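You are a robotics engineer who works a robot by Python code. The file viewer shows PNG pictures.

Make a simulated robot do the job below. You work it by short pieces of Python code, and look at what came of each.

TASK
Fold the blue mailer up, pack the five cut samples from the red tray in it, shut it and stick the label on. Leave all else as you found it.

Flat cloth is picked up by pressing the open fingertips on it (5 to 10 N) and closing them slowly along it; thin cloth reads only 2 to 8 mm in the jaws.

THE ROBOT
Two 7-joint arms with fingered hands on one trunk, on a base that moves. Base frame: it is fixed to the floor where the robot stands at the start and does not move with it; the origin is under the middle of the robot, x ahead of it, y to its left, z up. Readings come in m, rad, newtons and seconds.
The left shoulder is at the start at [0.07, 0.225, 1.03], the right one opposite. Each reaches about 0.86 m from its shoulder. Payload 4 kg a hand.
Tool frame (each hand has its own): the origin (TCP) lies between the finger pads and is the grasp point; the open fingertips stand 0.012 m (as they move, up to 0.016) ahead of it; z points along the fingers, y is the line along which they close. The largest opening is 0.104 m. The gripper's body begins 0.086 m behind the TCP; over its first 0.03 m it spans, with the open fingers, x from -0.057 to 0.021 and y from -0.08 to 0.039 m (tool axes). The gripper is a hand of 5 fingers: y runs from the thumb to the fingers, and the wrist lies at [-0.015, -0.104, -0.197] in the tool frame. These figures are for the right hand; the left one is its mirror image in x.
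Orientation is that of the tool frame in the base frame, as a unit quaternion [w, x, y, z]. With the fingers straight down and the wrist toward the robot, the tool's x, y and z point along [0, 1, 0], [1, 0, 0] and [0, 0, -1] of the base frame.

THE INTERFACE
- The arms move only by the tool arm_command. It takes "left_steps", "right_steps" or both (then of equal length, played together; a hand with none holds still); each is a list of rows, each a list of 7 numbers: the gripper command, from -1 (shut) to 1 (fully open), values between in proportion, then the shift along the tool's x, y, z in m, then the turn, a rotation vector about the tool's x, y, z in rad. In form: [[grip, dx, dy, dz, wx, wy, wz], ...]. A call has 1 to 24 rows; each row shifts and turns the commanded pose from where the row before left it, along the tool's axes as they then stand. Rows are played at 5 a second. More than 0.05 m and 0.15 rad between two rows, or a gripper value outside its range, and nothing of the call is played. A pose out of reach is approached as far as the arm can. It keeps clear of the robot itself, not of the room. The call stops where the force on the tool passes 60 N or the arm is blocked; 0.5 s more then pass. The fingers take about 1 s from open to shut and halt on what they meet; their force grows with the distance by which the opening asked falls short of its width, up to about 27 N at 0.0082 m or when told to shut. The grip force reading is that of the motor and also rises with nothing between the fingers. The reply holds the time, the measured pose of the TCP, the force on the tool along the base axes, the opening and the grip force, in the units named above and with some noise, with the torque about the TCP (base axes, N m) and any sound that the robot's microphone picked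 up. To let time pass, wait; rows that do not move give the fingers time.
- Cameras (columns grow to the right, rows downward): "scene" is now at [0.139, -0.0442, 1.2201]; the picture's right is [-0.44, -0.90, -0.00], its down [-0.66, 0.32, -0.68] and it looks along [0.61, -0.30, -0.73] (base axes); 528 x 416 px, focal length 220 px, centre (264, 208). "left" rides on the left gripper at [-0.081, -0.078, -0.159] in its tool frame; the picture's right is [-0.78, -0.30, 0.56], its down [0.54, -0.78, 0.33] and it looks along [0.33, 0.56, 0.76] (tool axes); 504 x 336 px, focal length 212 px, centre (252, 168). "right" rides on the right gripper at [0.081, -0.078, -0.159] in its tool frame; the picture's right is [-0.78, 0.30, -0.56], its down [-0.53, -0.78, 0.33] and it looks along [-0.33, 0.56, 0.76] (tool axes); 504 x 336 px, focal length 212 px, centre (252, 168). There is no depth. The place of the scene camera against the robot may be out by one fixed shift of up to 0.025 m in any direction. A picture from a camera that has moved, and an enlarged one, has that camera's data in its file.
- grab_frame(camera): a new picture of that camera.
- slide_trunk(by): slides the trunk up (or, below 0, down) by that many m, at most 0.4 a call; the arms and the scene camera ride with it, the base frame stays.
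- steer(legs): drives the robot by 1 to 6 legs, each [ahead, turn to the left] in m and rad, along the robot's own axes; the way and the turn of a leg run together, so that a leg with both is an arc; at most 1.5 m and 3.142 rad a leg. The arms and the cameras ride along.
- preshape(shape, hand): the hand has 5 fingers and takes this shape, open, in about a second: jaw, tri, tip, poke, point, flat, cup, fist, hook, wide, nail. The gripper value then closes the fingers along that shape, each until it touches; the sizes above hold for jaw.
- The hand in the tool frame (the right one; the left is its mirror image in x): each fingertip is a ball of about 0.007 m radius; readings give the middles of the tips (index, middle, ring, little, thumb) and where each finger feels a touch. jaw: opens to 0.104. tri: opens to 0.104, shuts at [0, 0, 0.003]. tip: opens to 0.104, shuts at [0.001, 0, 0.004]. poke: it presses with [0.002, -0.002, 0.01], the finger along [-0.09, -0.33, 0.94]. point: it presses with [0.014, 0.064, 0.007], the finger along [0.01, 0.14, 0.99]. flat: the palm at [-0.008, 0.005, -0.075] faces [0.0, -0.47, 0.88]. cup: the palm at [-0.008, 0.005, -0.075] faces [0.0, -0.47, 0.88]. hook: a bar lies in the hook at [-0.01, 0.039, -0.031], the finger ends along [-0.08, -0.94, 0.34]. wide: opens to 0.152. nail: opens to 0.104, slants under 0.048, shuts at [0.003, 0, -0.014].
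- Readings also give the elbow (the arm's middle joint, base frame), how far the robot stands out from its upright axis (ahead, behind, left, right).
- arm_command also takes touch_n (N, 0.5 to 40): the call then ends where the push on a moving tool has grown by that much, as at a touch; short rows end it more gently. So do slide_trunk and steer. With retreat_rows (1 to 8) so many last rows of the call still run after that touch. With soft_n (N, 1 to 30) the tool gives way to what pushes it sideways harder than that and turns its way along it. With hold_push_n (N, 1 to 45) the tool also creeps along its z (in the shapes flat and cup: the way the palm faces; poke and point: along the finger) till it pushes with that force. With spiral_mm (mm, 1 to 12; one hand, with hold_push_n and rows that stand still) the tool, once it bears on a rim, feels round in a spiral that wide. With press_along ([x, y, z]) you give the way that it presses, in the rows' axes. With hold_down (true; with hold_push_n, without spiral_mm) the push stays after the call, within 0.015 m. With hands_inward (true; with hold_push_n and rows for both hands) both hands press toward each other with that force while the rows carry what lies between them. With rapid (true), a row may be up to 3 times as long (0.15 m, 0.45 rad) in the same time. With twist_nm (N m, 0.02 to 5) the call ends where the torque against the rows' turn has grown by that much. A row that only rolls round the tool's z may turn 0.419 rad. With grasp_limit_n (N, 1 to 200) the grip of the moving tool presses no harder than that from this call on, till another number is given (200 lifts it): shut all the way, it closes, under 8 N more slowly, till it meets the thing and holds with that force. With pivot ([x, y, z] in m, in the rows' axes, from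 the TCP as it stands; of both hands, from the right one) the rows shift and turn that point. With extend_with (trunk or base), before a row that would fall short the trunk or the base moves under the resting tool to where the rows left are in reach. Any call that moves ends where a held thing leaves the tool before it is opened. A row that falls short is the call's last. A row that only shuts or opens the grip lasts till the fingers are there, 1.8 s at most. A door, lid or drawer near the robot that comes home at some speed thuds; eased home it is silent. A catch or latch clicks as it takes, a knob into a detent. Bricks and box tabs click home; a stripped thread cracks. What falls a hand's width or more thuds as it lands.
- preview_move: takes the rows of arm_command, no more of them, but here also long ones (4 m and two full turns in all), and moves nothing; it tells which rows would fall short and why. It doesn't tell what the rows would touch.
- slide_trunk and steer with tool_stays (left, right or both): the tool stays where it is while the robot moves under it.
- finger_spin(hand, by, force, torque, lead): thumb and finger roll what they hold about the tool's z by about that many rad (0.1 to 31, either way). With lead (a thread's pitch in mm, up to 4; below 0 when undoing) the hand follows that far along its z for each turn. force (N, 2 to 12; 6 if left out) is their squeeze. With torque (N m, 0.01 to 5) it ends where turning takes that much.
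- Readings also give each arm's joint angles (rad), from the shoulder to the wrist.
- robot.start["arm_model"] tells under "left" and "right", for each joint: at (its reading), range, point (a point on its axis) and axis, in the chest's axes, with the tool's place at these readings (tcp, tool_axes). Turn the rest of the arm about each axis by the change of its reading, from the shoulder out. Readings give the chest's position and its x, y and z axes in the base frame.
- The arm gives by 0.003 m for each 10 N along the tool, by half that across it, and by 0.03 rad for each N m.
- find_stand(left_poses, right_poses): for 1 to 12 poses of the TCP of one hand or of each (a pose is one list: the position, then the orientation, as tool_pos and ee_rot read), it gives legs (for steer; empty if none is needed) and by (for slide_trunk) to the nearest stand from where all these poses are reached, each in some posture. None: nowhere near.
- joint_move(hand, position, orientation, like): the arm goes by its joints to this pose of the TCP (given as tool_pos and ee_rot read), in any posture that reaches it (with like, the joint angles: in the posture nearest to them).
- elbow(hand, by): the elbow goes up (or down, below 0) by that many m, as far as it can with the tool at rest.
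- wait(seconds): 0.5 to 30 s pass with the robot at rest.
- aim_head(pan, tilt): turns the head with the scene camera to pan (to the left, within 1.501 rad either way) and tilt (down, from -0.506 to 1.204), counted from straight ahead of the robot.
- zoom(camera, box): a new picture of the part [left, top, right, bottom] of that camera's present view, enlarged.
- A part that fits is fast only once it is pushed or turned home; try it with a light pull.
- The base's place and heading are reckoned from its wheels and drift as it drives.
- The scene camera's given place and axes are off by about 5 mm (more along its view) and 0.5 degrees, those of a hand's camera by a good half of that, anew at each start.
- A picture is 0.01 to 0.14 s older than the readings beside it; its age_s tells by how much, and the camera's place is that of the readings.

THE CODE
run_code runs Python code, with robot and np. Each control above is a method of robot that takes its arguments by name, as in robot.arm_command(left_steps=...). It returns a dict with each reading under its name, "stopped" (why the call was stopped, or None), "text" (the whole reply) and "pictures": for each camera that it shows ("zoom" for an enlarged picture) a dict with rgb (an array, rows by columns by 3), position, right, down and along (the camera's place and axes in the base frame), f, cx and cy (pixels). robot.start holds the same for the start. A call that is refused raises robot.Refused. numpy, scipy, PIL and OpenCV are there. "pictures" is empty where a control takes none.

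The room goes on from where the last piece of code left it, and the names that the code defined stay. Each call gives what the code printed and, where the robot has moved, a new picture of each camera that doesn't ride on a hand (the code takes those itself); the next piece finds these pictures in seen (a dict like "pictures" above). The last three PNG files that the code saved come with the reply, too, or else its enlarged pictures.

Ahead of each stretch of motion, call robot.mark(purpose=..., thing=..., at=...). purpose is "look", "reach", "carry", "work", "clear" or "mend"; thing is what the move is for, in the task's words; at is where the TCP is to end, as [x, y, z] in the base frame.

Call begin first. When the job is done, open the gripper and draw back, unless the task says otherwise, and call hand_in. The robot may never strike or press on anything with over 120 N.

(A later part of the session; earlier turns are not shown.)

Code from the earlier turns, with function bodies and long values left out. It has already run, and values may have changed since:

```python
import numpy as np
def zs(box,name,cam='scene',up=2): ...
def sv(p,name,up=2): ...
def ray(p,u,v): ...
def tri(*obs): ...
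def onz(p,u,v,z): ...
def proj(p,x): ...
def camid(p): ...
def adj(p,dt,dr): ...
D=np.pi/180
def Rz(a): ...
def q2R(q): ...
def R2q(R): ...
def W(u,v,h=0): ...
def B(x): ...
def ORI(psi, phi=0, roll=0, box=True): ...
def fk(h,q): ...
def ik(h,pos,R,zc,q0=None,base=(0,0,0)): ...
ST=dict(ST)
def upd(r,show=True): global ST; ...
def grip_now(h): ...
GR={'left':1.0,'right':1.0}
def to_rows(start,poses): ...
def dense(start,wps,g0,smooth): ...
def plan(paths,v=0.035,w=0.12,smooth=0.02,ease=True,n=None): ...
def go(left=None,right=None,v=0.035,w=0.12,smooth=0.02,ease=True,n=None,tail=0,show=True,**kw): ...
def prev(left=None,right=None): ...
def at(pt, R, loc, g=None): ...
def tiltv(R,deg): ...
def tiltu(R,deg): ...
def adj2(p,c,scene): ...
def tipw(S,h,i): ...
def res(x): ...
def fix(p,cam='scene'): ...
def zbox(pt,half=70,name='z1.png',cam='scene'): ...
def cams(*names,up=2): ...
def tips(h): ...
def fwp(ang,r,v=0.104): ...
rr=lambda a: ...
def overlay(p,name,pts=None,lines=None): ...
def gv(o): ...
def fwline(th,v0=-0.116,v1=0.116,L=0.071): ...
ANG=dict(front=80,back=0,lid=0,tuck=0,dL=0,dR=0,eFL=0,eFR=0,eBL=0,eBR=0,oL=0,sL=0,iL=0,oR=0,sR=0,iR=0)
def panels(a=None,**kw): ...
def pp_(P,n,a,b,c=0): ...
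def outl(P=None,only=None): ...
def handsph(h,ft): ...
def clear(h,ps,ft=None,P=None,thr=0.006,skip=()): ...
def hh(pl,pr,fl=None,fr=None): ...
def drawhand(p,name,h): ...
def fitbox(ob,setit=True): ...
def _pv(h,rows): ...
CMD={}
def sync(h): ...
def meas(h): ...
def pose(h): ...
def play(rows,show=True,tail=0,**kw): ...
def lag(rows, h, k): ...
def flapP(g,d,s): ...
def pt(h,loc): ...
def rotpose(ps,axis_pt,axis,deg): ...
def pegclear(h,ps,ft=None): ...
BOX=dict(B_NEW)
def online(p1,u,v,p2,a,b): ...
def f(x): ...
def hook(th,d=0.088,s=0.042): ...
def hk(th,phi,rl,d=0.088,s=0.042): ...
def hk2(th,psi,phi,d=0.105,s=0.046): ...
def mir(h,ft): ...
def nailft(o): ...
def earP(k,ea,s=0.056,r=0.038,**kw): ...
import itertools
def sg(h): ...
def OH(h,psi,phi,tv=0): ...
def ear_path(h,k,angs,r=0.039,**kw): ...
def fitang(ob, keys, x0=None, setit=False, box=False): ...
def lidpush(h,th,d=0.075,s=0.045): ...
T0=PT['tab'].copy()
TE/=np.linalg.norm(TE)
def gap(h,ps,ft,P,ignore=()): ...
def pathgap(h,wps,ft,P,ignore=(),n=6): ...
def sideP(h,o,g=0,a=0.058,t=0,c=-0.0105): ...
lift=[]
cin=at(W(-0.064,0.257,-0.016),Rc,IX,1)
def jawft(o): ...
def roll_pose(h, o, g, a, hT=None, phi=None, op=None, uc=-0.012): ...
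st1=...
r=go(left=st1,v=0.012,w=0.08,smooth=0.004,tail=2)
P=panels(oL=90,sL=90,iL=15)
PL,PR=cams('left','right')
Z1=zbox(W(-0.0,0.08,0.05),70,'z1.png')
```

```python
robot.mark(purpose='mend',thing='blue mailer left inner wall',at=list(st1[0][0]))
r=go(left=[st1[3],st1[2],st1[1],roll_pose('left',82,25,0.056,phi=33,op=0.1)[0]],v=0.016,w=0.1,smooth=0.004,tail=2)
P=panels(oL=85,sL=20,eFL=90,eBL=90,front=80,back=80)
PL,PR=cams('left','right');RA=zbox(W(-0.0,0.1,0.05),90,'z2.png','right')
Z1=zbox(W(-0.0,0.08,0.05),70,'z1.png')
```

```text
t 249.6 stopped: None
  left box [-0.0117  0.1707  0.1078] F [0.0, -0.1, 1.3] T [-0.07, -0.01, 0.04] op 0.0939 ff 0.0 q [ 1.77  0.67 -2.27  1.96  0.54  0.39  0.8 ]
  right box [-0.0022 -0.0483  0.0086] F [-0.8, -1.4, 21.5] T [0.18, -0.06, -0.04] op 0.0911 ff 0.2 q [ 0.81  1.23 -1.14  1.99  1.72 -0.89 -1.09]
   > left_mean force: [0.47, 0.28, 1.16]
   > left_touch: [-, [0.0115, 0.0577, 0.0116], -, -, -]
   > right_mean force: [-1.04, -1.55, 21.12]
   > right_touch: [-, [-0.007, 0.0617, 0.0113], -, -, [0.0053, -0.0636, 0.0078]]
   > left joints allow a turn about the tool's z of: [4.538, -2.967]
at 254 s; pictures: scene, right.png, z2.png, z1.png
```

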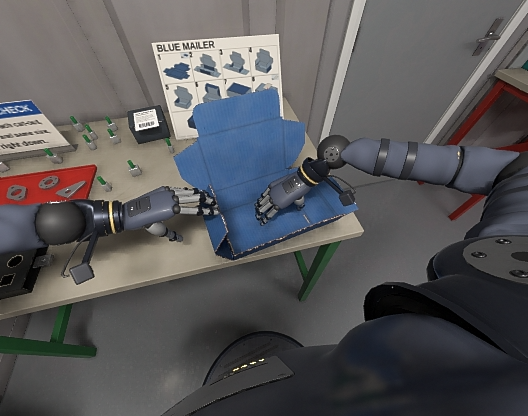

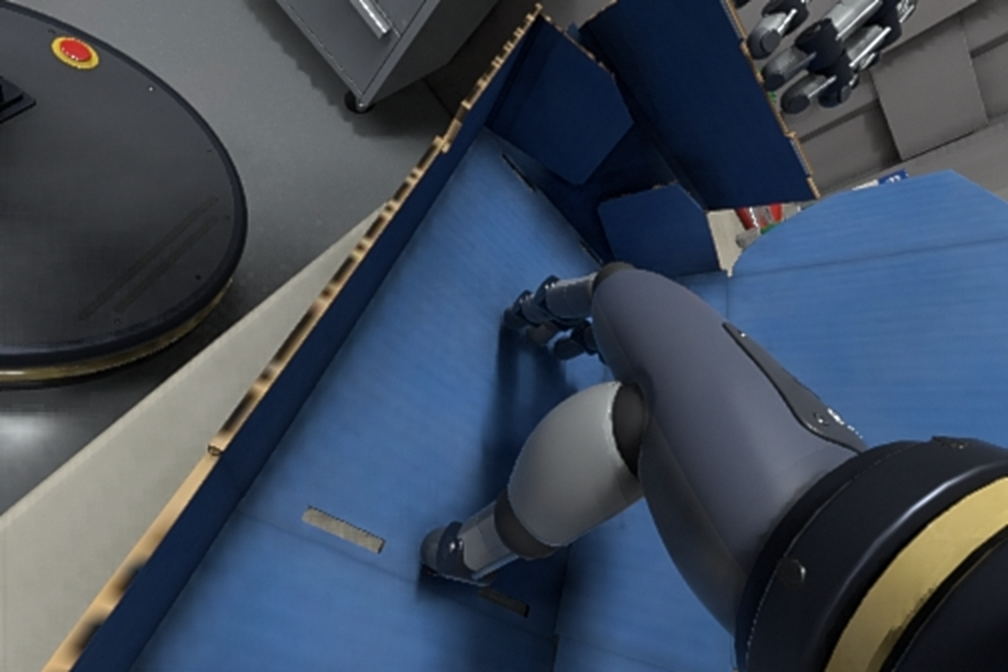

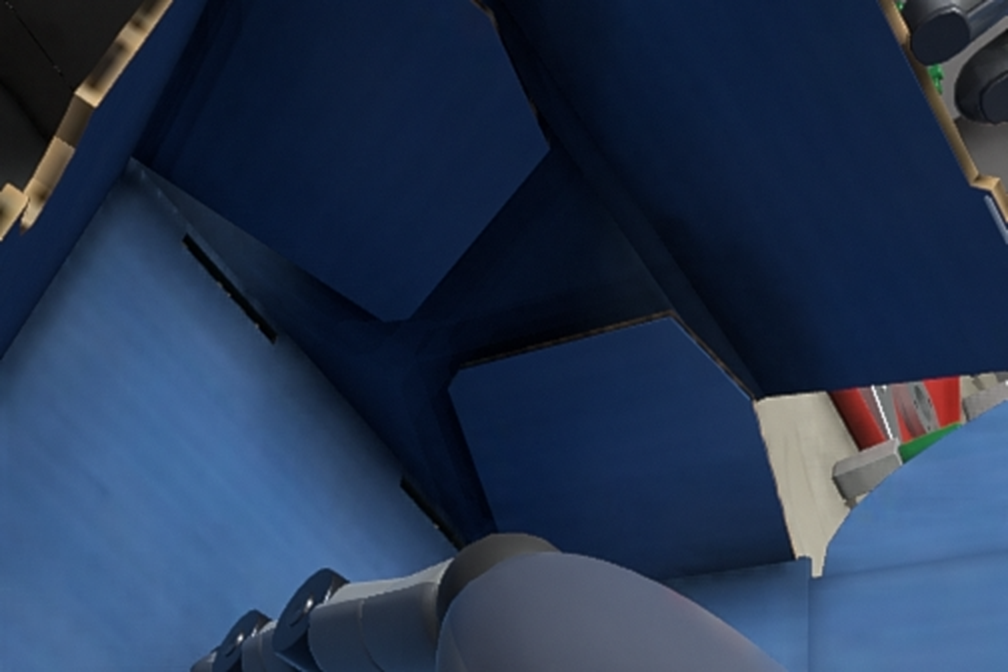

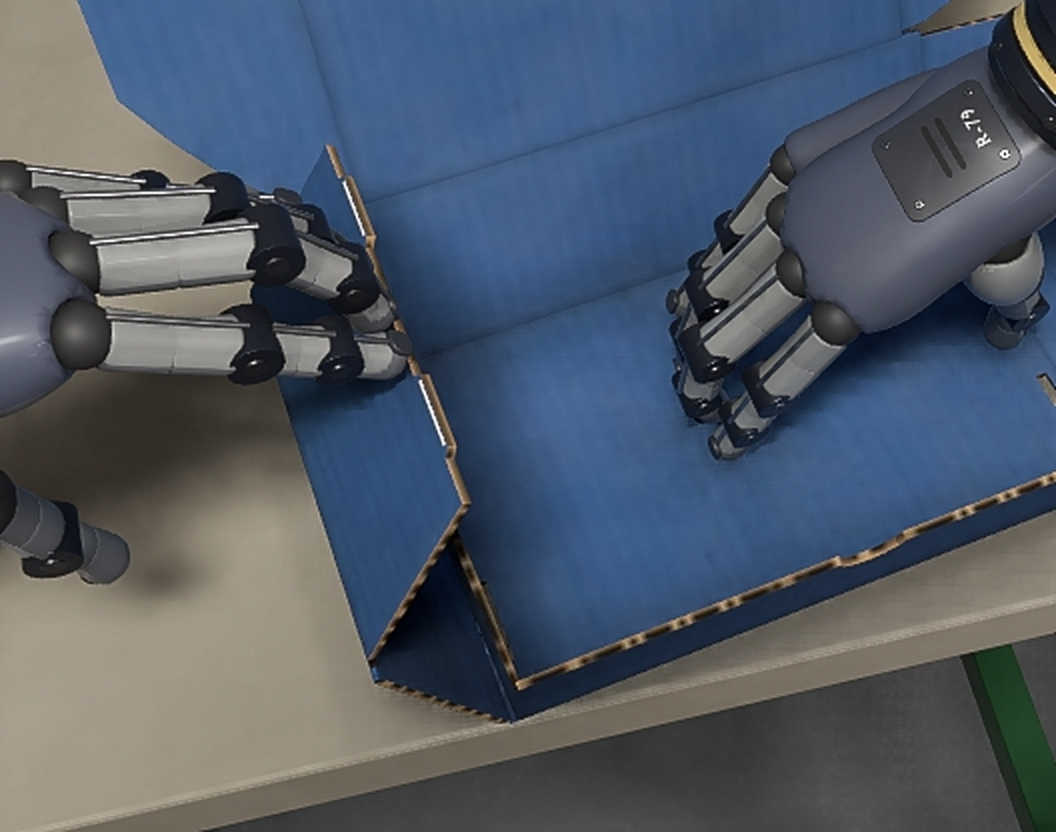

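```python
fitang([(Z1,467,503,'iL',0.0712,-0.0707,-0.0015),(Z1,330,146,'iL',0.0712,0.0707,-0.0015),(Z1,377,681,'oL',0.076,-0.0778,-0.0015),(PR,816,197,'iL',0.0712,0.0707,-0.0015),(PR,215,452,'front',0.071,-0.116,-0.0015),(Z1,520,685,'front',0.071,0.116,-0.0015),(Z1,905,31,'lid',0,-0.108),(RA,670,314,'eBL',0.0715,0.0535),(RA,754,398,'eBL',0.046,0.0665),(RA,548,146,'eFL',0.0715,0.0535),(RA,412,318,'eFL',0.0715,0.005),(PR,344,531,'base',-0.0407,-0.1118)],['oL','sL','front','back','eBL','eFL'],[62,60,73,76,88,88],box=True,setit=True)
def fw_grip(h,ang,v,r=0.043,g=None,roll=8):
    P=panels(front=ang);X=pp_(P,'front',r,v,-0.0015);R=tiltu(ORI(180,ang-90),-sg(h)*roll)
    return (X,R) if g is None else (X,R,g)
Gp=fw_grip('right',ANG['front'],-0.045,g=gv(0.04));Gu=fw_grip('right',90,-0.045)
Rp=[(W(-0.005,-0.05,0.05),ORI(95),0.8),(W(-0.045,-0.05,0.108),ORI(130,-5),0.3),(W(-0.108,-0.05,0.106),Gp[1],gv(0.045)),Gp]
prev(right=Rp+[Gu])
for a in((90,90,0.053,0.056),(90,130,0.051,0.046)):
    ps,P,op,phi=roll_pose('left',*a);print(hh(ps,Gu,jawft(op),mir('right',jawft(0.003))),clear('right',Gu,mir('right',jawft(0.003)),panels(front=90,oL=90,sL=90),thr=0.02,skip=('front',)))
```

```text
{'oL': np.float64(58.7), 'sL': np.float64(65.0), 'front': np.float64(74.6), 'back': np.float64(74.0), 'eBL': np.float64(84.1), 'eFL': np.float64(86.8)} ('box', array([ 1.89, -0.64,  0.19])) res [ 0.1 -0.7 -0.  -0.9 -3.8  0.4  1.8  1.3 -1.8  1.1 -0.8  0.4 -1.1 -0.9
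 -0.5 -0.2 -0.2  0.1 -1.4  0.2 -3.7 -1.1  0.7  0.9]
every row is in reach
right fingertips at the last pose, as now bent (base frame): [[0.286, -0.235, 0.904], [0.286, -0.217, 0.904], [0.286, -0.201, 0.911], [0.288, -0.189, 0.931], [0.402, -0.231, 0.905]]
hands 73 mid/palm 
hands 78 mid/palm
at 256 s; pictures: scene
```

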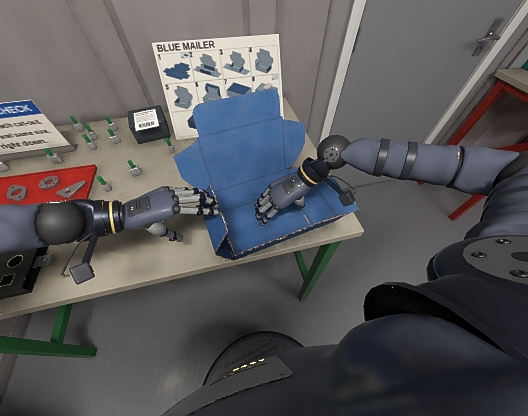

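```python
robot.mark(purpose='reach',thing='blue mailer front wall',at=list(Gp[0]))
Lb=(pose('left')[0]+Rz(BOX['a'])@np.array([0,0.008,0.004]),pose('left')[1])
rows=plan({'right':Rp},smooth=0.015);rows.update(plan({'left':[Lb]},v=0.005))
r=play(lag(rows,'right',1),show=False)
r=play({'right':[[-1,0,0,0,0,0,0]]},grasp_limit_n=25,show=False)
robot.mark(purpose='work',thing='blue mailer front wall',at=list(Gu[0]))
Gm=fw_grip('right',82,-0.045)
r=go(right=[Gm,(Gu[0]+[0,0,-0.003],Gu[1])],v=0.006,w=0.07,smooth=0.003,tail=2)
PL,PR=cams('left','right');P=panels(front=90)
Z1=zbox(W(-0.0,0.05,0.05),85,'z1.png');overlay(Z1,'z1.png',lines=outl(P,only=('iL','oL','front','base','back')));overlay(PL,'left.png',lines=outl(P,only=('iL','oL','front')));overlay(PR,'right.png',lines=outl(P,only=('base','front')))
```

```text
t 265.4 stopped: None
  left box [-0.0139  0.1794  0.109 ] F [0.2, -0.7, -0.1] T [-0.04, 0.02, -0.02] op 0.0941 ff 0.0 q [ 1.8   0.69 -2.3   1.97  0.53  0.4   0.82]
  right box [-0.08   -0.0457  0.0427] F [-0.6, -0.2, 7.3] T [0.0, -0.03, 0.03] op 0.0002 ff 24.7 q [ 0.99  0.94 -1.18  1.94  1.84 -1.86 -2.15]
   > left_mean force: [0.01, 0.18, -0.06]
   > right_mean force: [-0.86, -0.17, 7.35]
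   > right_touch: [[0.006, 0.0004, 0.0039], [-0.0095, -0.0019, 0.0032], [-0.0277, -0.0008, -0.0014], [-0.0414, -0.0025, -0.0136], [0.0002, -0.0026, 0.0035]]
   > right joints allow a turn about the tool's z of: [2.094, -1.222]
at 265 s; pictures: scene, z1.png, left.png, right.png
```

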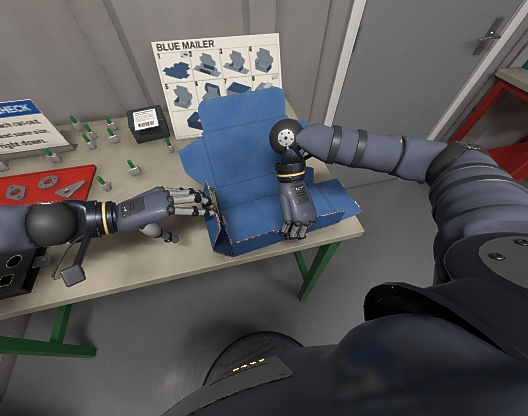

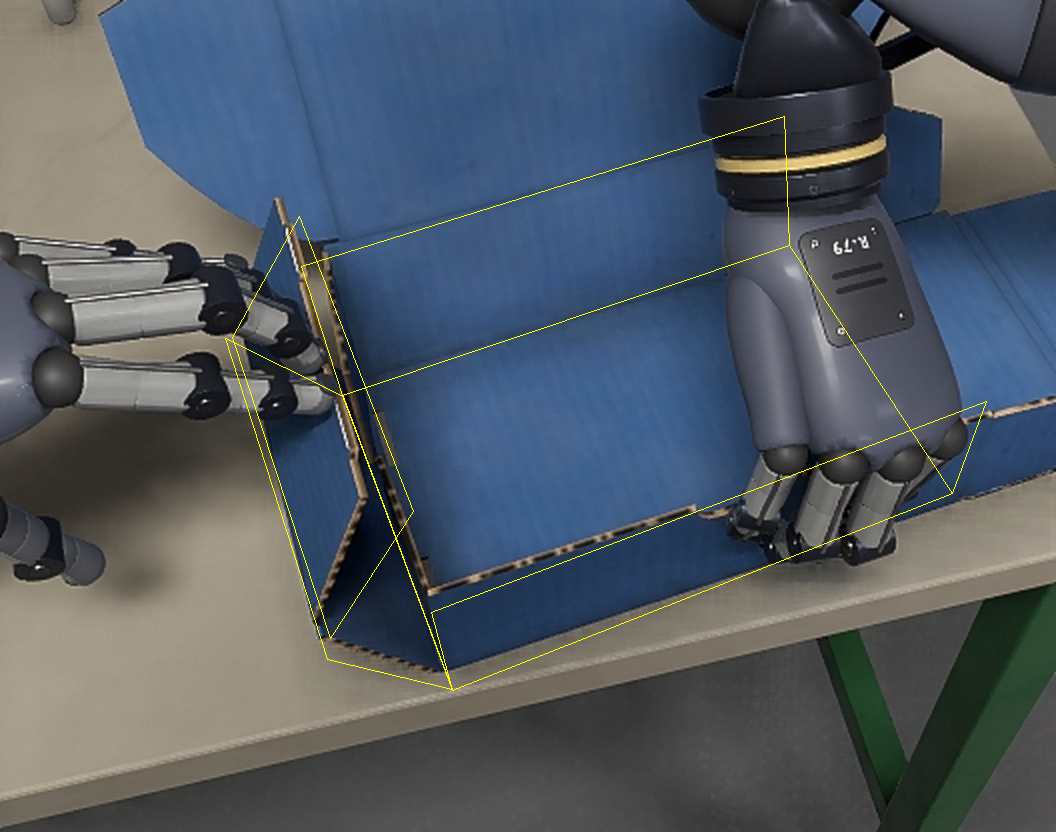

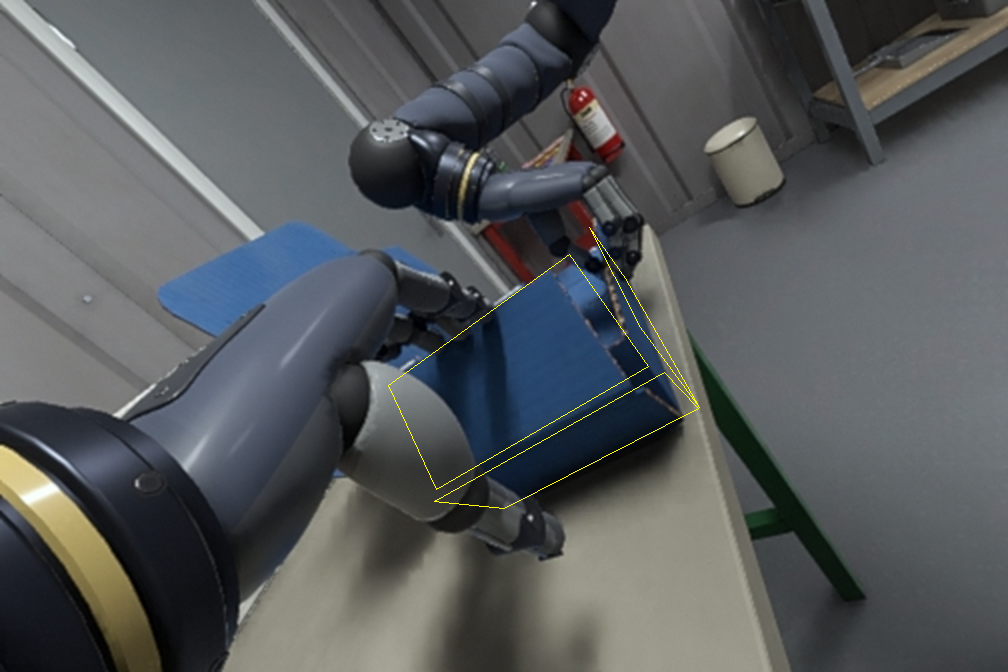

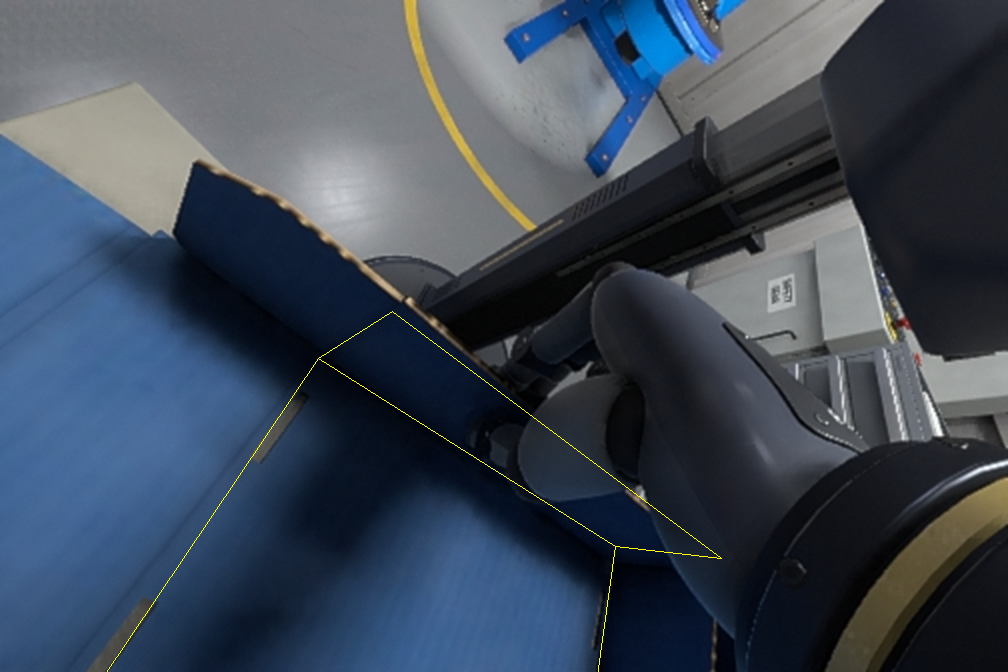

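```python
fitang([(Z1,364,498,'iL',0.0712,-0.0707,-0.0015),(Z1,278,199,'iL',0.0712,0.0707,-0.0015),(Z1,323,637,'oL',0.076,-0.0778,-0.0015),(PL,553,270,'iL',0.0712,-0.0707,-0.003),(PR,409,301,'front',0.071,-0.116,-0.0015),(Z1,433,592,'front',0.071,0.116,-0.0015),(Z1,338,240,'lid',0,0.108),(Z1,941,119,'eBR',0.0715,0.0535),(PR,281,428,'base',-0.0407,-0.1118),(Z1,446,671,'base',-0.079,0.117,-0.002),(Z1,948,212,'oR',0.076,0.0778),(Z1,990,414,'front',0.071,-0.116,-0.0015)],['oL','sL','front','back'],[62,60,90,76],box=True,setit=True)
print(BOX)
overlay(Z1,'z1.png',lines=outl(only=('iL','oL','front','base','back','eBL','eFL','eBR','oR')))
```

```text
{'oL': np.float64(56.6), 'sL': np.float64(58.3), 'front': np.float64(90.6), 'back': np.float64(72.9)} ('box', array([ 1.44, -4.75, -3.33])) res [ 0.1 -0.8  0.1 -1.3 -4.1  0.8 -1.1 -2.3 -3.  -0.8 -2.6  1.   0.  -0.3
  0.8 -0.4 -0.9 -1.1 -0.2  2.4 -0.7 -0.9  1.8 -0.3]
{'o': array([ 0.42658593, -0.18979282,  0.86335028]), 'a': np.float64(-0.07210835072488843)}
at 265 s; pictures: z1.png
```

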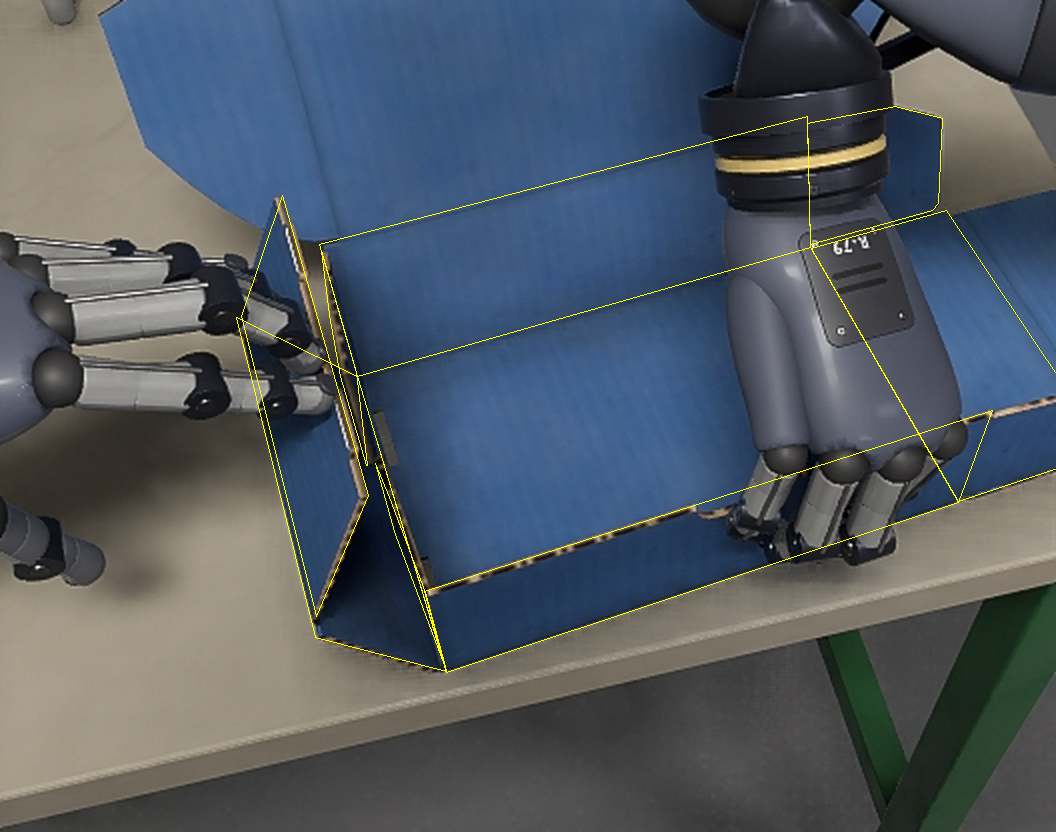

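```python
print('right overhang',-(W(-0.0704,-0.2692)-T0)@TE,-(W(0.0704,-0.2692)-T0)@TE)
def RJ(o):return mir('right',jawft(o))
for tu,phi,vt in itertools.product((25,35,45),(12,18,24),(-0.125,-0.135)):
    R_=tiltu(ORI(0,phi),tu);ft=RJ(0.104)
    # start: fingers just clear of the leaning ear
    for ut in np.arange(0.04,-0.03,-0.002):
        ps=at(W(ut,vt,0.0068),R_,ft[4]);P={k:v for k,v in panels(back=72).items() if k in('eBR','back')}
        if gap('right',ps,ft,P)[0]<3 and gap('right',ps,ft,P)[1][:3]!='tab':break
    u0=ut+0.002;ps=at(W(u0,vt,0.0068),R_,ft[4]);c0=clear('right',ps,ft,panels(back=72),thr=0.005,skip=('oR','base'))
    for o in np.arange(0.104,0.02,-0.003):
        ft=RJ(o);ps=at(W(u0,vt,0.0068),R_,ft[4]);P={k:v for k,v in panels(back=89).items() if k in('eBR','back')}
        g=gap('right',ps,ft,P)
        if g[0]<=0 and g[1][:3]!='tab':break
    print(tu,phi,vt,round(u0,3),round(o,3),'|',c0,'|',clear('right',ps,ft,panels(back=89),thr=0.005,skip=('oR','base')))
```

```text
right overhang 0.023257601528754238 0.007246749448981572
25 12 -0.125 0.02 0.065 | eBR/idx:3 dR/idx:2 table/thumb:3 | eBR/idx:-1 eBR/ring:2 eBR/lit:0 dR/idx:2 table/thumb:3
25 12 -0.135 0.02 0.065 | eBR/idx:3 table/thumb:3 | eBR/idx:-0 table/thumb:3
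25 18 -0.125 0.022 0.068 | eBR/idx:3 dR/idx:3 table/thumb:3 | eBR/idx:3 eBR/lit:0 dR/idx:3 table/thumb:3
25 18 -0.135 0.022 0.062 | eBR/idx:4 table/thumb:3 | eBR/idx:-1 eBR/ring:2 eBR/lit:2 eBR/litT:2 table/thumb:3
25 24 -0.125 0.02 0.074 | eBR/idx:3 dR/idx:5 table/thumb:3 | eBR/idx:1 eBR/ring:3 eBR/lit:0 eBR/litT:4 dR/idx:3 table/thumb:3
25 24 -0.135 0.02 0.071 | eBR/idx:4 table/thumb:3 | eBR/idx:-0 eBR/ring:3 eBR/litT:5 table/thumb:3
35 12 -0.125 0.024 0.065 | eBR/idx:3 table/thumb:3 | eBR/idx:0 eBR/ring:3 table/ring:3 table/thumb:3
35 12 -0.135 0.022 0.062 | eBR/idx:3 table/thumb:3 | eBR/idx:-1 table/ring:2 table/thumb:3
35 18 -0.125 0.026 0.065 | eBR/idx:4 table/thumb:3 | eBR/idx:-1 eBR/ring:2 table/thumb:3
35 18 -0.135 0.022 0.062 | eBR/idx:3 table/thumb:3 | eBR/idx:-1 eBR/ring:5 eBR/lit:4 eBR/litT:3 table/thumb:3
35 24 -0.125 0.024 0.068 | eBR/idx:3 table/thumb:3 | eBR/idx:-1 eBR/ring:1 eBR/lit:3 eBR/litT:3 table/thumb:3
35 24 -0.135 0.022 0.071 | eBR/idx:3 table/thumb:3 | eBR/idx:0 table/thumb:3
45 12 -0.125 0.026 0.056 | eBR/idx:4 table/ring:2 table/lit:4 table/thumb:3 | eBR/idx:-5 eBR/mid:1 eBR/ring:4 eBR/lit:4 eBR/litT:4 table/mid:4 table/ring:-4 table/lit:-4 table/thumb:3
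45 12 -0.135 0.022 0.056 | eBR/idx:3 table/ring:2 table/lit:4 table/thumb:3 | eBR/idx:-5 eBR/idxT:3 eBR/mid:4 eBR/midT:3 eBR/ring:5 eBR/ringT:4 eBR/lit:1 eBR/litT:1 table/mid:4 table/ring:-4 table/lit:-4 table/thumb:3
45 18 -0.125 0.026 0.068 | eBR/idx:3 table/thumb:3 | eBR/idx:-0 table/ring:3 table/lit:3 table/thumb:3
45 18 -0.135 0.022 0.068 | eBR/idx:3 table/thumb:3 | eBR/idx:0 table/ring:3 table/lit:3 table/thumb:3
45 24 -0.125 0.028 0.065 | eBR/idx:4 table/thumb:3 | eBR/idx:-1 eBR/mid:4 table/thumb:3
45 24 -0.135 0.022 0.071 | eBR/idx:4 table/thumb:3 | eBR/idx:-0 table/thumb:3
at 265 s; pictures: none, as the robot has not moved
```

```python
Rs=tiltu(ORI(0,22),32);TJ=lambda o:np.array(RJ(o)[4])
S0_=at(W(0.028,-0.13,0.0068),Rs,TJ(0.104),1.0)
p0,Rr0=pose('right')
Rp=[(W(-0.088,-0.048,0.112),Rr0,gv(0.045)),(W(0.0,-0.16,0.14),tiltu(ORI(90,10),15),0.6),(S0_[0]+Rz(BOX['a'])@np.array([0.012,-0.045,0.055]),Rs,1),(S0_[0]+[0,0,0.006],Rs,1)]
print(pathgap('right',[(p0,Rr0)]+Rp,RJ(0.045),panels(front=80))[:2],pathgap('right',Rp,RJ(0.104),panels(front=80))[1:])
prev(right=Rp)
robot.mark(purpose='reach',thing='blue mailer back wall',at=list(S0_[0]))
r=play({'right':[[gv(0.04),0,0,0,0,0,0]]},show=False,grasp_limit_n=200)
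r=go(right=Rp,smooth=0.015,w=0.14,show=False)
r=go(right=[(S0_[0]+[0,0,-0.006],Rs,1)],v=0.006,tail=1)
tips('right')
PL,PR=cams('left','right');P=panels(front=80)
Z1=zbox(W(-0.0,0.0,0.05),100,'z1.png');overlay(Z1,'z1.png',lines=outl(P,only=('iL','oL','front','base','back','eBR')));overlay(PL,'left.png',lines=outl(P,only=('iL','oL','front')));overlay(PR,'right.png',lines=outl(P,only=('base','back','eBL','eFL','front')))
```

```text
[(12, 'front/idx'), (38, 'front/idx')] [(-2, 'dR/ring'), (6, 'oR/thumb')]
every row is in reach
right fingertips at the last pose, as now bent (base frame): [[0.505, -0.333, 0.898], [0.503, -0.347, 0.89], [0.501, -0.364, 0.884], [0.494, -0.381, 0.886], [0.493, -0.335, 0.892]]
t 276.5 stopped: None
  left box [-0.0267  0.1819  0.1101] F [-0.1, -0.4, -0.2] T [-0.03, 0.01, -0.02] op 0.0942 ff 0.1 q [ 1.81  0.7  -2.3   1.98  0.53  0.4   0.82]
  right box [ 0.0832 -0.1453  0.0264] F [0.4, -3.9, 11.8] T [0.11, 0.67, 0.19] op 0.1009 ff 0.1 q [ 1.61  1.47 -2.32  2.01  2.47  0.39 -0.39]
   > right_touch: [-, -, -, -, [-0.0029, -0.0673, 0.006]]
   > right joints allow a turn about the tool's z of: [0.175, 0.0]
right tips [[0.1392, -0.1512, 0.0469], [0.1394, -0.1642, 0.0357], [0.1391, -0.18, 0.0298], [0.1296, -0.2029, 0.0357], [0.0296, -0.1297, 0.0088]]
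at 276 s; pictures: scene, z1.png, left.png, right.png
```

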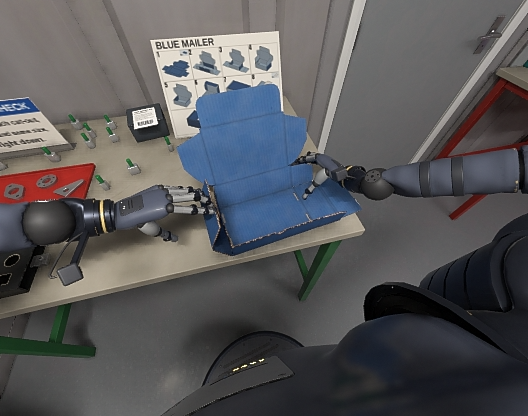

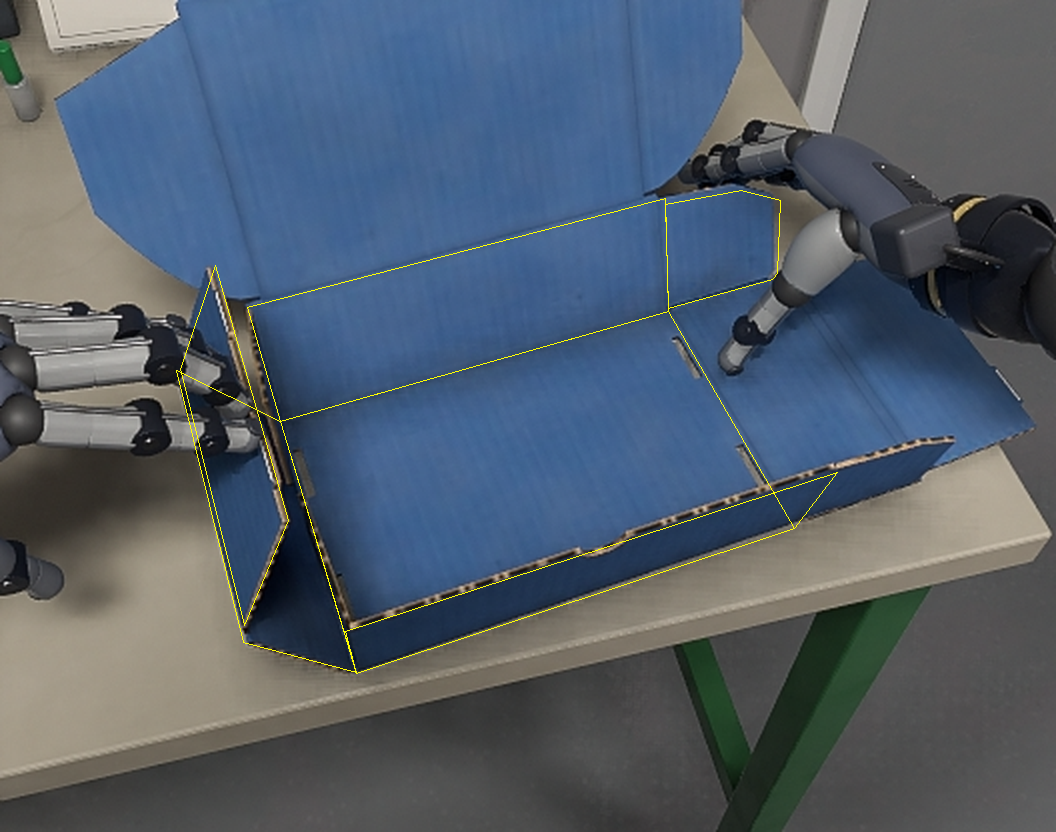

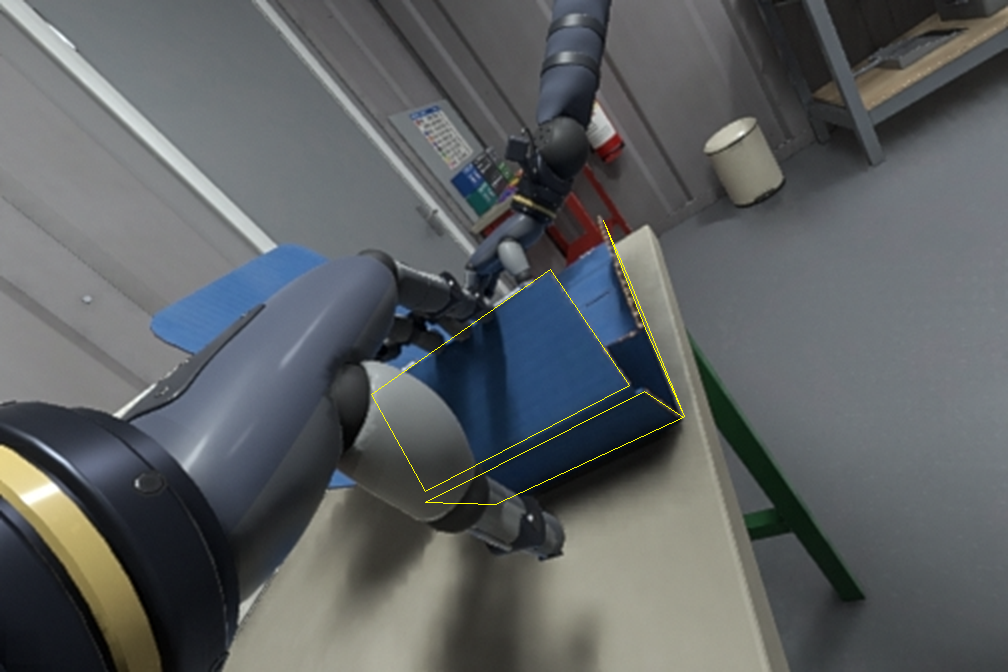

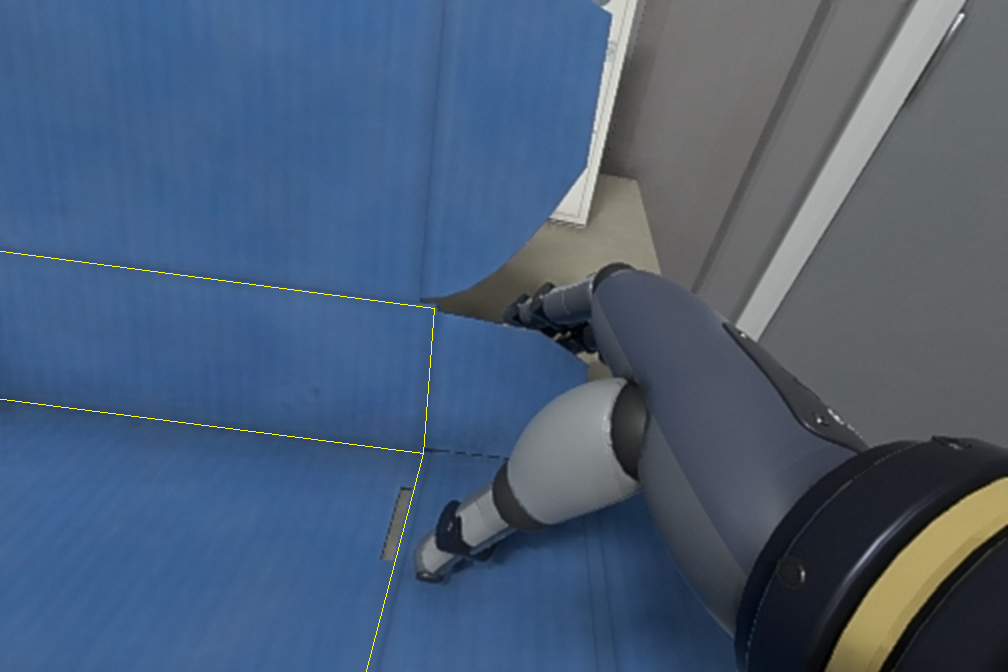

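```python
robot.mark(purpose='work',thing='blue mailer back wall',at=list(at(W(0.026,-0.13,0.0068),Rs,TJ(0.066))[0]))
S1_=at(W(0.027,-0.13,0.0068-0.005),Rs,TJ(0.066),gv(0.066))
r=go(right=[S1_],v=0.004,tail=2)
tips('right')
PR,=cams('right');P=panels(front=82,back=88)
Z1=zbox(W(-0.0,0.0,0.05),100,'z1.png');overlay(Z1,'z1.png',lines=outl(P,only=('iL','oL','front','base','back','eBR')));overlay(PR,'right.png',lines=outl(P,only=('base','back','eBR')))
```

```text
t 278.8 stopped: stopped in row 8 (right hand): the held thing left the tool; the commanded pose is now the measured one
  left box [-0.0241  0.1823  0.1099] F [0.6, 0.0, -0.2] T [-0.02, 0.01, 0.01] op 0.0942 ff 0.0 q [ 1.82  0.7  -2.3   1.98  0.53  0.4   0.83]
  right box [ 0.0662 -0.14    0.021 ] F [2.7, -1.3, 9.2] T [0.07, 0.19, 0.08] op 0.0575 ff 0.0 q [ 1.57  1.5  -2.32  2.06  2.4   0.44 -0.36]
   > left_mean force: [-0.03, -0.16, 0.7]
   > left_touch: [[-0.0056, 0.0597, 0.0088], [0.0147, 0.0601, 0.0102], -, -, -]
   > right_mean force: [-0.08, -2.09, 8.05]
   > right_touch: [-, -, -, -, [-0.0032, -0.034, 0.0102]]
   > right joints allow a turn about the tool's z of: [0.175, -0.175]
   > stopped in row 8 (right hand): the held thing left the tool; the commanded pose is now the measured one
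right tips [[0.105, -0.1425, 0.0353], [0.1055, -0.1552, 0.0243], [0.1045, -0.1712, 0.019], [0.0988, -0.1892, 0.0211], [0.0376, -0.1304, 0.0095]]
at 279 s; pictures: scene, z1.png, right.png
```

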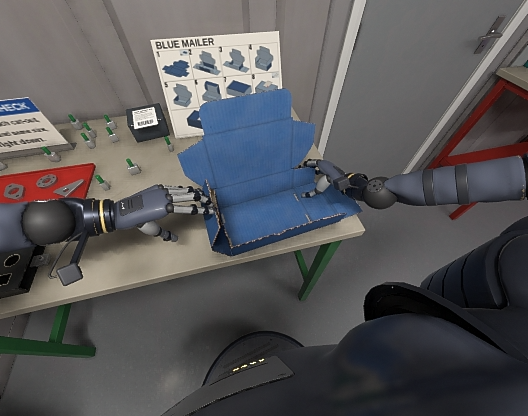

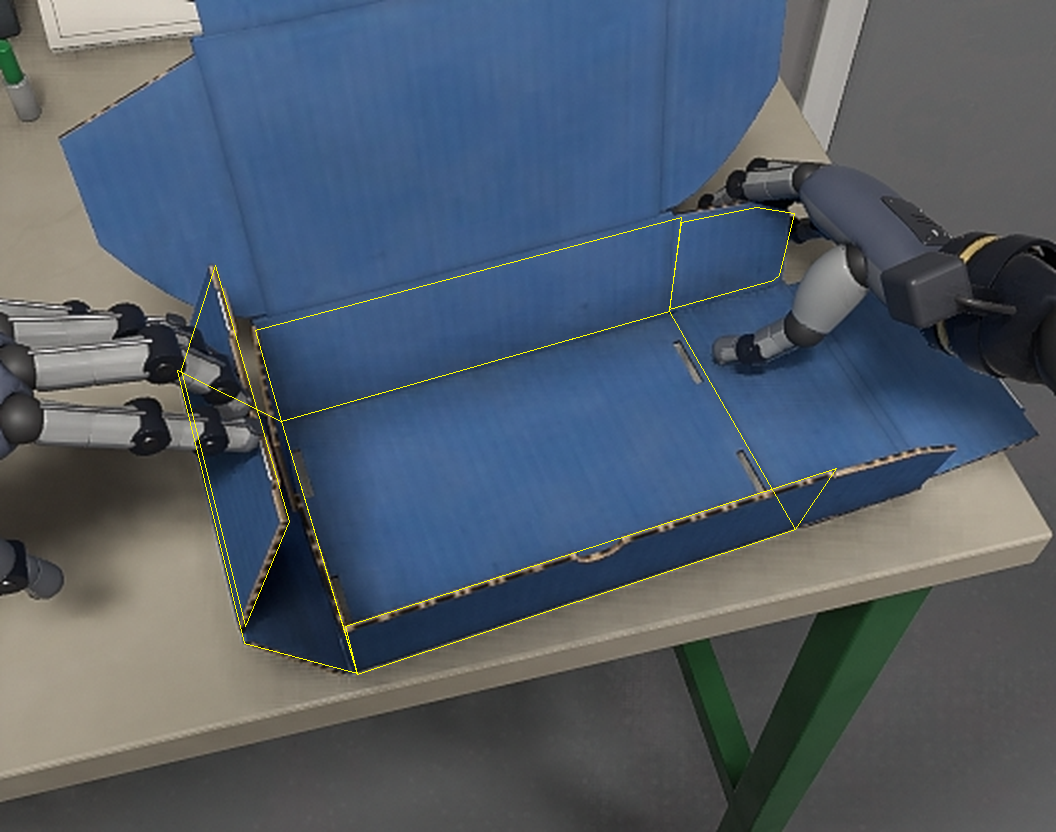

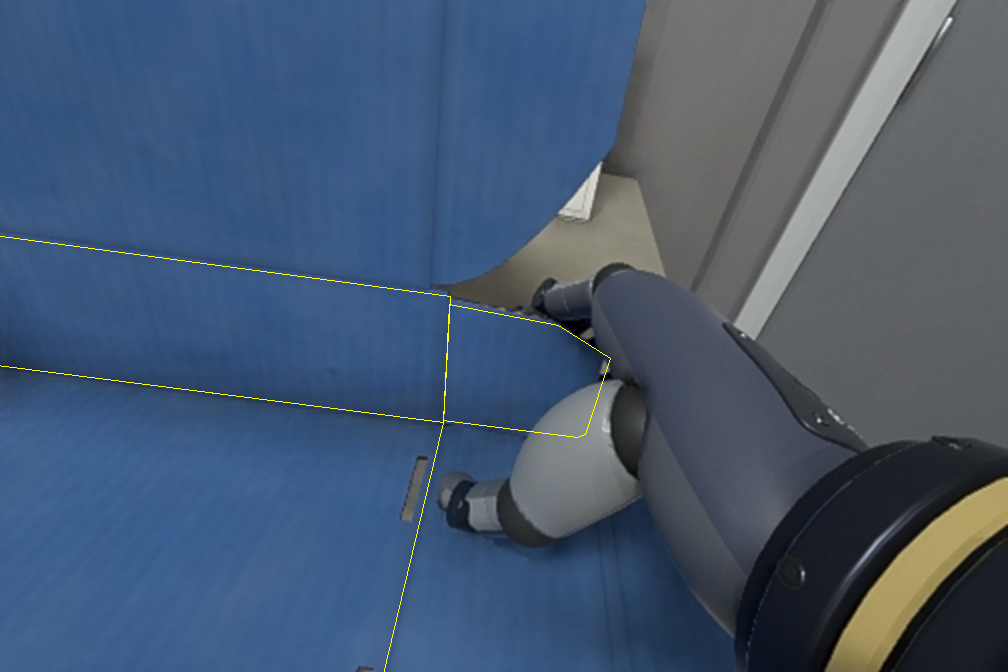

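```python
fitang([(Z1,288,521,'iL',0.0712,-0.0707,-0.0015),(Z1,212,267,'iL',0.0712,0.0707,-0.0015),(Z1,247,642,'oL',0.076,-0.0778,-0.0015),(Z1,349,627,'front',0.071,0.116,-0.0015),(Z1,268,315,'lid',0,0.108),(PR,436,286,'lid',0,-0.108),(PR,414,489,'base',0.0407,-0.1118),(Z1,357,675,'base',-0.079,0.117,-0.002),(Z1,688,362,'base',0.0407,-0.1118),(Z1,1037,434,'iR',0.0712,-0.0707),(Z1,835,474,'front',0.071,-0.116,-0.0015)],['oL','sL','front','back'],[62,60,82,85],box=True,setit=True)
robot.mark(purpose='work',thing='blue mailer left inner wall',at=list(W(-0.004,0.113,0.03)))
st1=[roll_pose('left',*a,uc=-0.004,**k)[0] for a,k in(((62,58,0.055),dict(phi=33,op=0.1)),((72,58,0.055),dict(phi=34,op=0.095)),((81,62,0.055),dict(phi=34,op=0.085)),((87,72,0.054),dict(phi=32,op=0.074)),((90,88,0.053),dict(hT=0.056)),((90,105,0.052),dict(hT=0.053)))]
r=go(left=st1,v=0.005,w=0.08,smooth=0.004,ease=False,touch_n=7)
print(r['left_fingertips']);tips('left')
P=panels(oL=90,sL=90,iL=15)
PL,=cams('left');overlay(PL,'left.png',lines=outl(P,only=('iL','oL')))
Z1=zbox(W(-0.0,0.06,0.05),80,'z1.png');overlay(Z1,'z1.png',lines=outl(P,only=('iL','oL','front')))
```

```text
{'oL': np.float64(58.1), 'sL': np.float64(56.2), 'front': np.float64(82.1), 'back': np.float64(81.0)} ('box', array([-0.09,  0.38,  0.1 ])) res [-0.4 -0.5  0.4 -1.7 -1.1  0.9 -1.4  1.4 -0.6  0.2 -1.  -0.5  1.6 -1.
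 -0.5  1.9  0.6 -0.7  2.  -0.2  0.9 -1.5]
t 284.8 stopped: stopped in row 8 (left hand): the force on the tool changed by as much as was asked; the commanded pose now lies on the row's line, as far along as the tool got
  left box [-0.0037  0.1144  0.0908] F [-0.9, 1.0, 4.1] T [0.01, 0.05, -0.04] op 0.0695 ff 14.5 q [ 1.71  0.47 -2.21  1.8   0.55  0.39  0.85]
  right box [ 0.0656 -0.1378  0.0247] F [2.6, 2.7, 7.3] T [0.09, 0.2, -0.11] op 0.0687 ff 0.0 q [ 1.58  1.5  -2.31  2.07  2.44  0.43 -0.39]
   > left_touch: [[-0.0093, 0.0467, 0.0106], [0.0124, 0.0483, 0.0122], -, -, [0.0001, -0.0297, 0.0058]]
   > right_touch: [-, -, -, -, [-0.0101, -0.0455, 0.0077]]
   > left joints allow a turn about the tool's z of: [3.665, -3.142]
   > stopped in row 8 (left hand): the force on the tool changed by as much as was asked; the commanded pose now lies on the row's line, as far along as the tool got
[[-0.0058, 0.0439, 0.0054], [0.0096, 0.0466, 0.0034], [0.0277, 0.04, -0.0004], [0.0423, 0.0422, -0.012], [-0.0004, -0.0354, 0.0033]]
left tips [[-0.0097, 0.0746, 0.11], [0.0057, 0.0734, 0.1133], [0.0238, 0.081, 0.113], [0.0383, 0.0854, 0.124], [-0.004, 0.1424, 0.0689]]
at 285 s; pictures: scene, left.png, z1.png
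```

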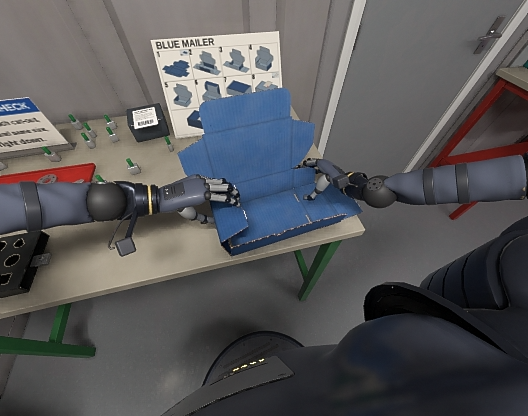

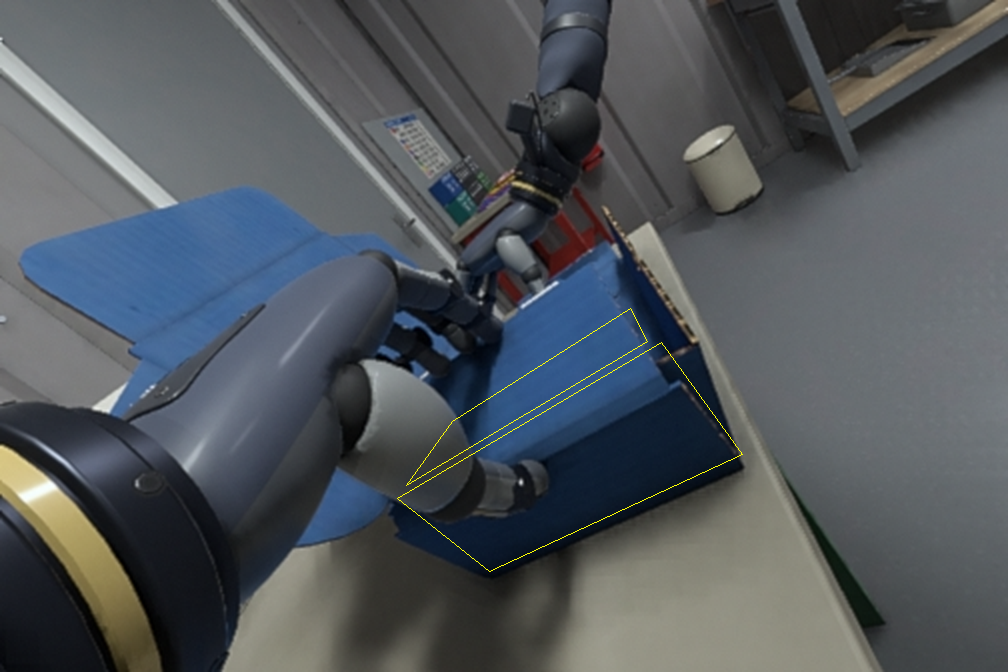

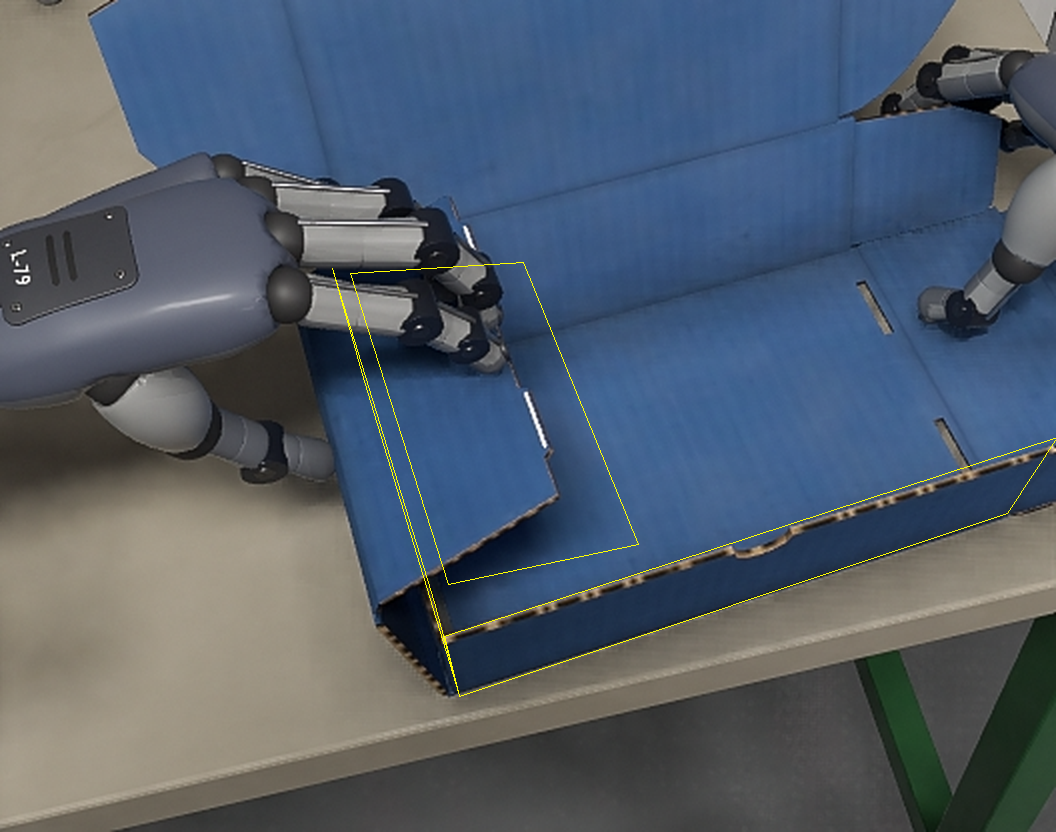

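```python
print(sync('left'),sync('right'),GR)
GR['left']=gv(0.068)
def two(h,T,F,uc):
    # thumb tip centre T=(v,h), finger tip centres F=(v,h)
    s=sg(h);dv=T[0]-F[0];dh=F[1]-T[1];op=np.hypot(dv,dh)-0.014;phi=np.arctan2(dh,dv)/D
    return at(W(uc,s*(T[0]+F[0])/2,(T[1]+F[1])/2),OH(h,-90,phi),[0,0,0.0035],gv(op))
rows=plan({'left':[two('left',(0.134,0.066),(0.066,0.109),-0.004),two('left',(0.1255,0.061),(0.058,0.100),-0.004)]},v=0.004,ease=False)
r=play(rows,touch_n=12,tail=0)
tips('left')
P=panels(oL=90,sL=75)
PL,=cams('left');overlay(PL,'left.png',lines=outl(P,only=('iL','oL')))
Z1=zbox(W(-0.0,0.06,0.05),80,'z1.png');overlay(Z1,'z1.png',lines=outl(P,only=('iL','oL','front')))
```

```text
(array([ 0.0006,  0.0011, -0.0044]), array([ 0.007, -0.002, -0.004]), np.float64(1.0)) (array([ 0.0005, -0.001 , -0.0023]), array([ 0.   , -0.004, -0.003]), np.float64(1.0)) {'left': 0.09964257801714971, 'right': 0.2692307692307694}
t 286.6 stopped: None
  left box [-0.0043  0.0945  0.0859] F [-0.5, 3.6, 6.7] T [0.25, -0.03, -0.04] op 0.0671 ff 13.0 q [ 1.73  0.39 -2.21  1.79  0.56  0.33  0.89]
  right box [ 0.066  -0.1393  0.0257] F [1.7, -2.1, 5.4] T [0.02, 0.22, 0.11] op 0.0695 ff 0.0 q [ 1.58  1.5  -2.31  2.06  2.43  0.43 -0.38]
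   > left_touch: [[-0.0082, 0.0457, 0.0108], [0.0134, 0.0472, 0.0122], -, -, [0.0003, -0.0329, 0.0053]]
   > right_touch: [-, -, -, -, [-0.0074, -0.0474, 0.0086]]
   > left joints allow a turn about the tool's z of: [3.491, -3.142]
left tips [[-0.0105, 0.0545, 0.104], [0.0063, 0.0519, 0.1054], [0.0239, 0.0625, 0.1042], [0.0383, 0.0656, 0.1167], [-0.0052, 0.125, 0.0648]]
at 287 s; pictures: scene, left.png, z1.png
```

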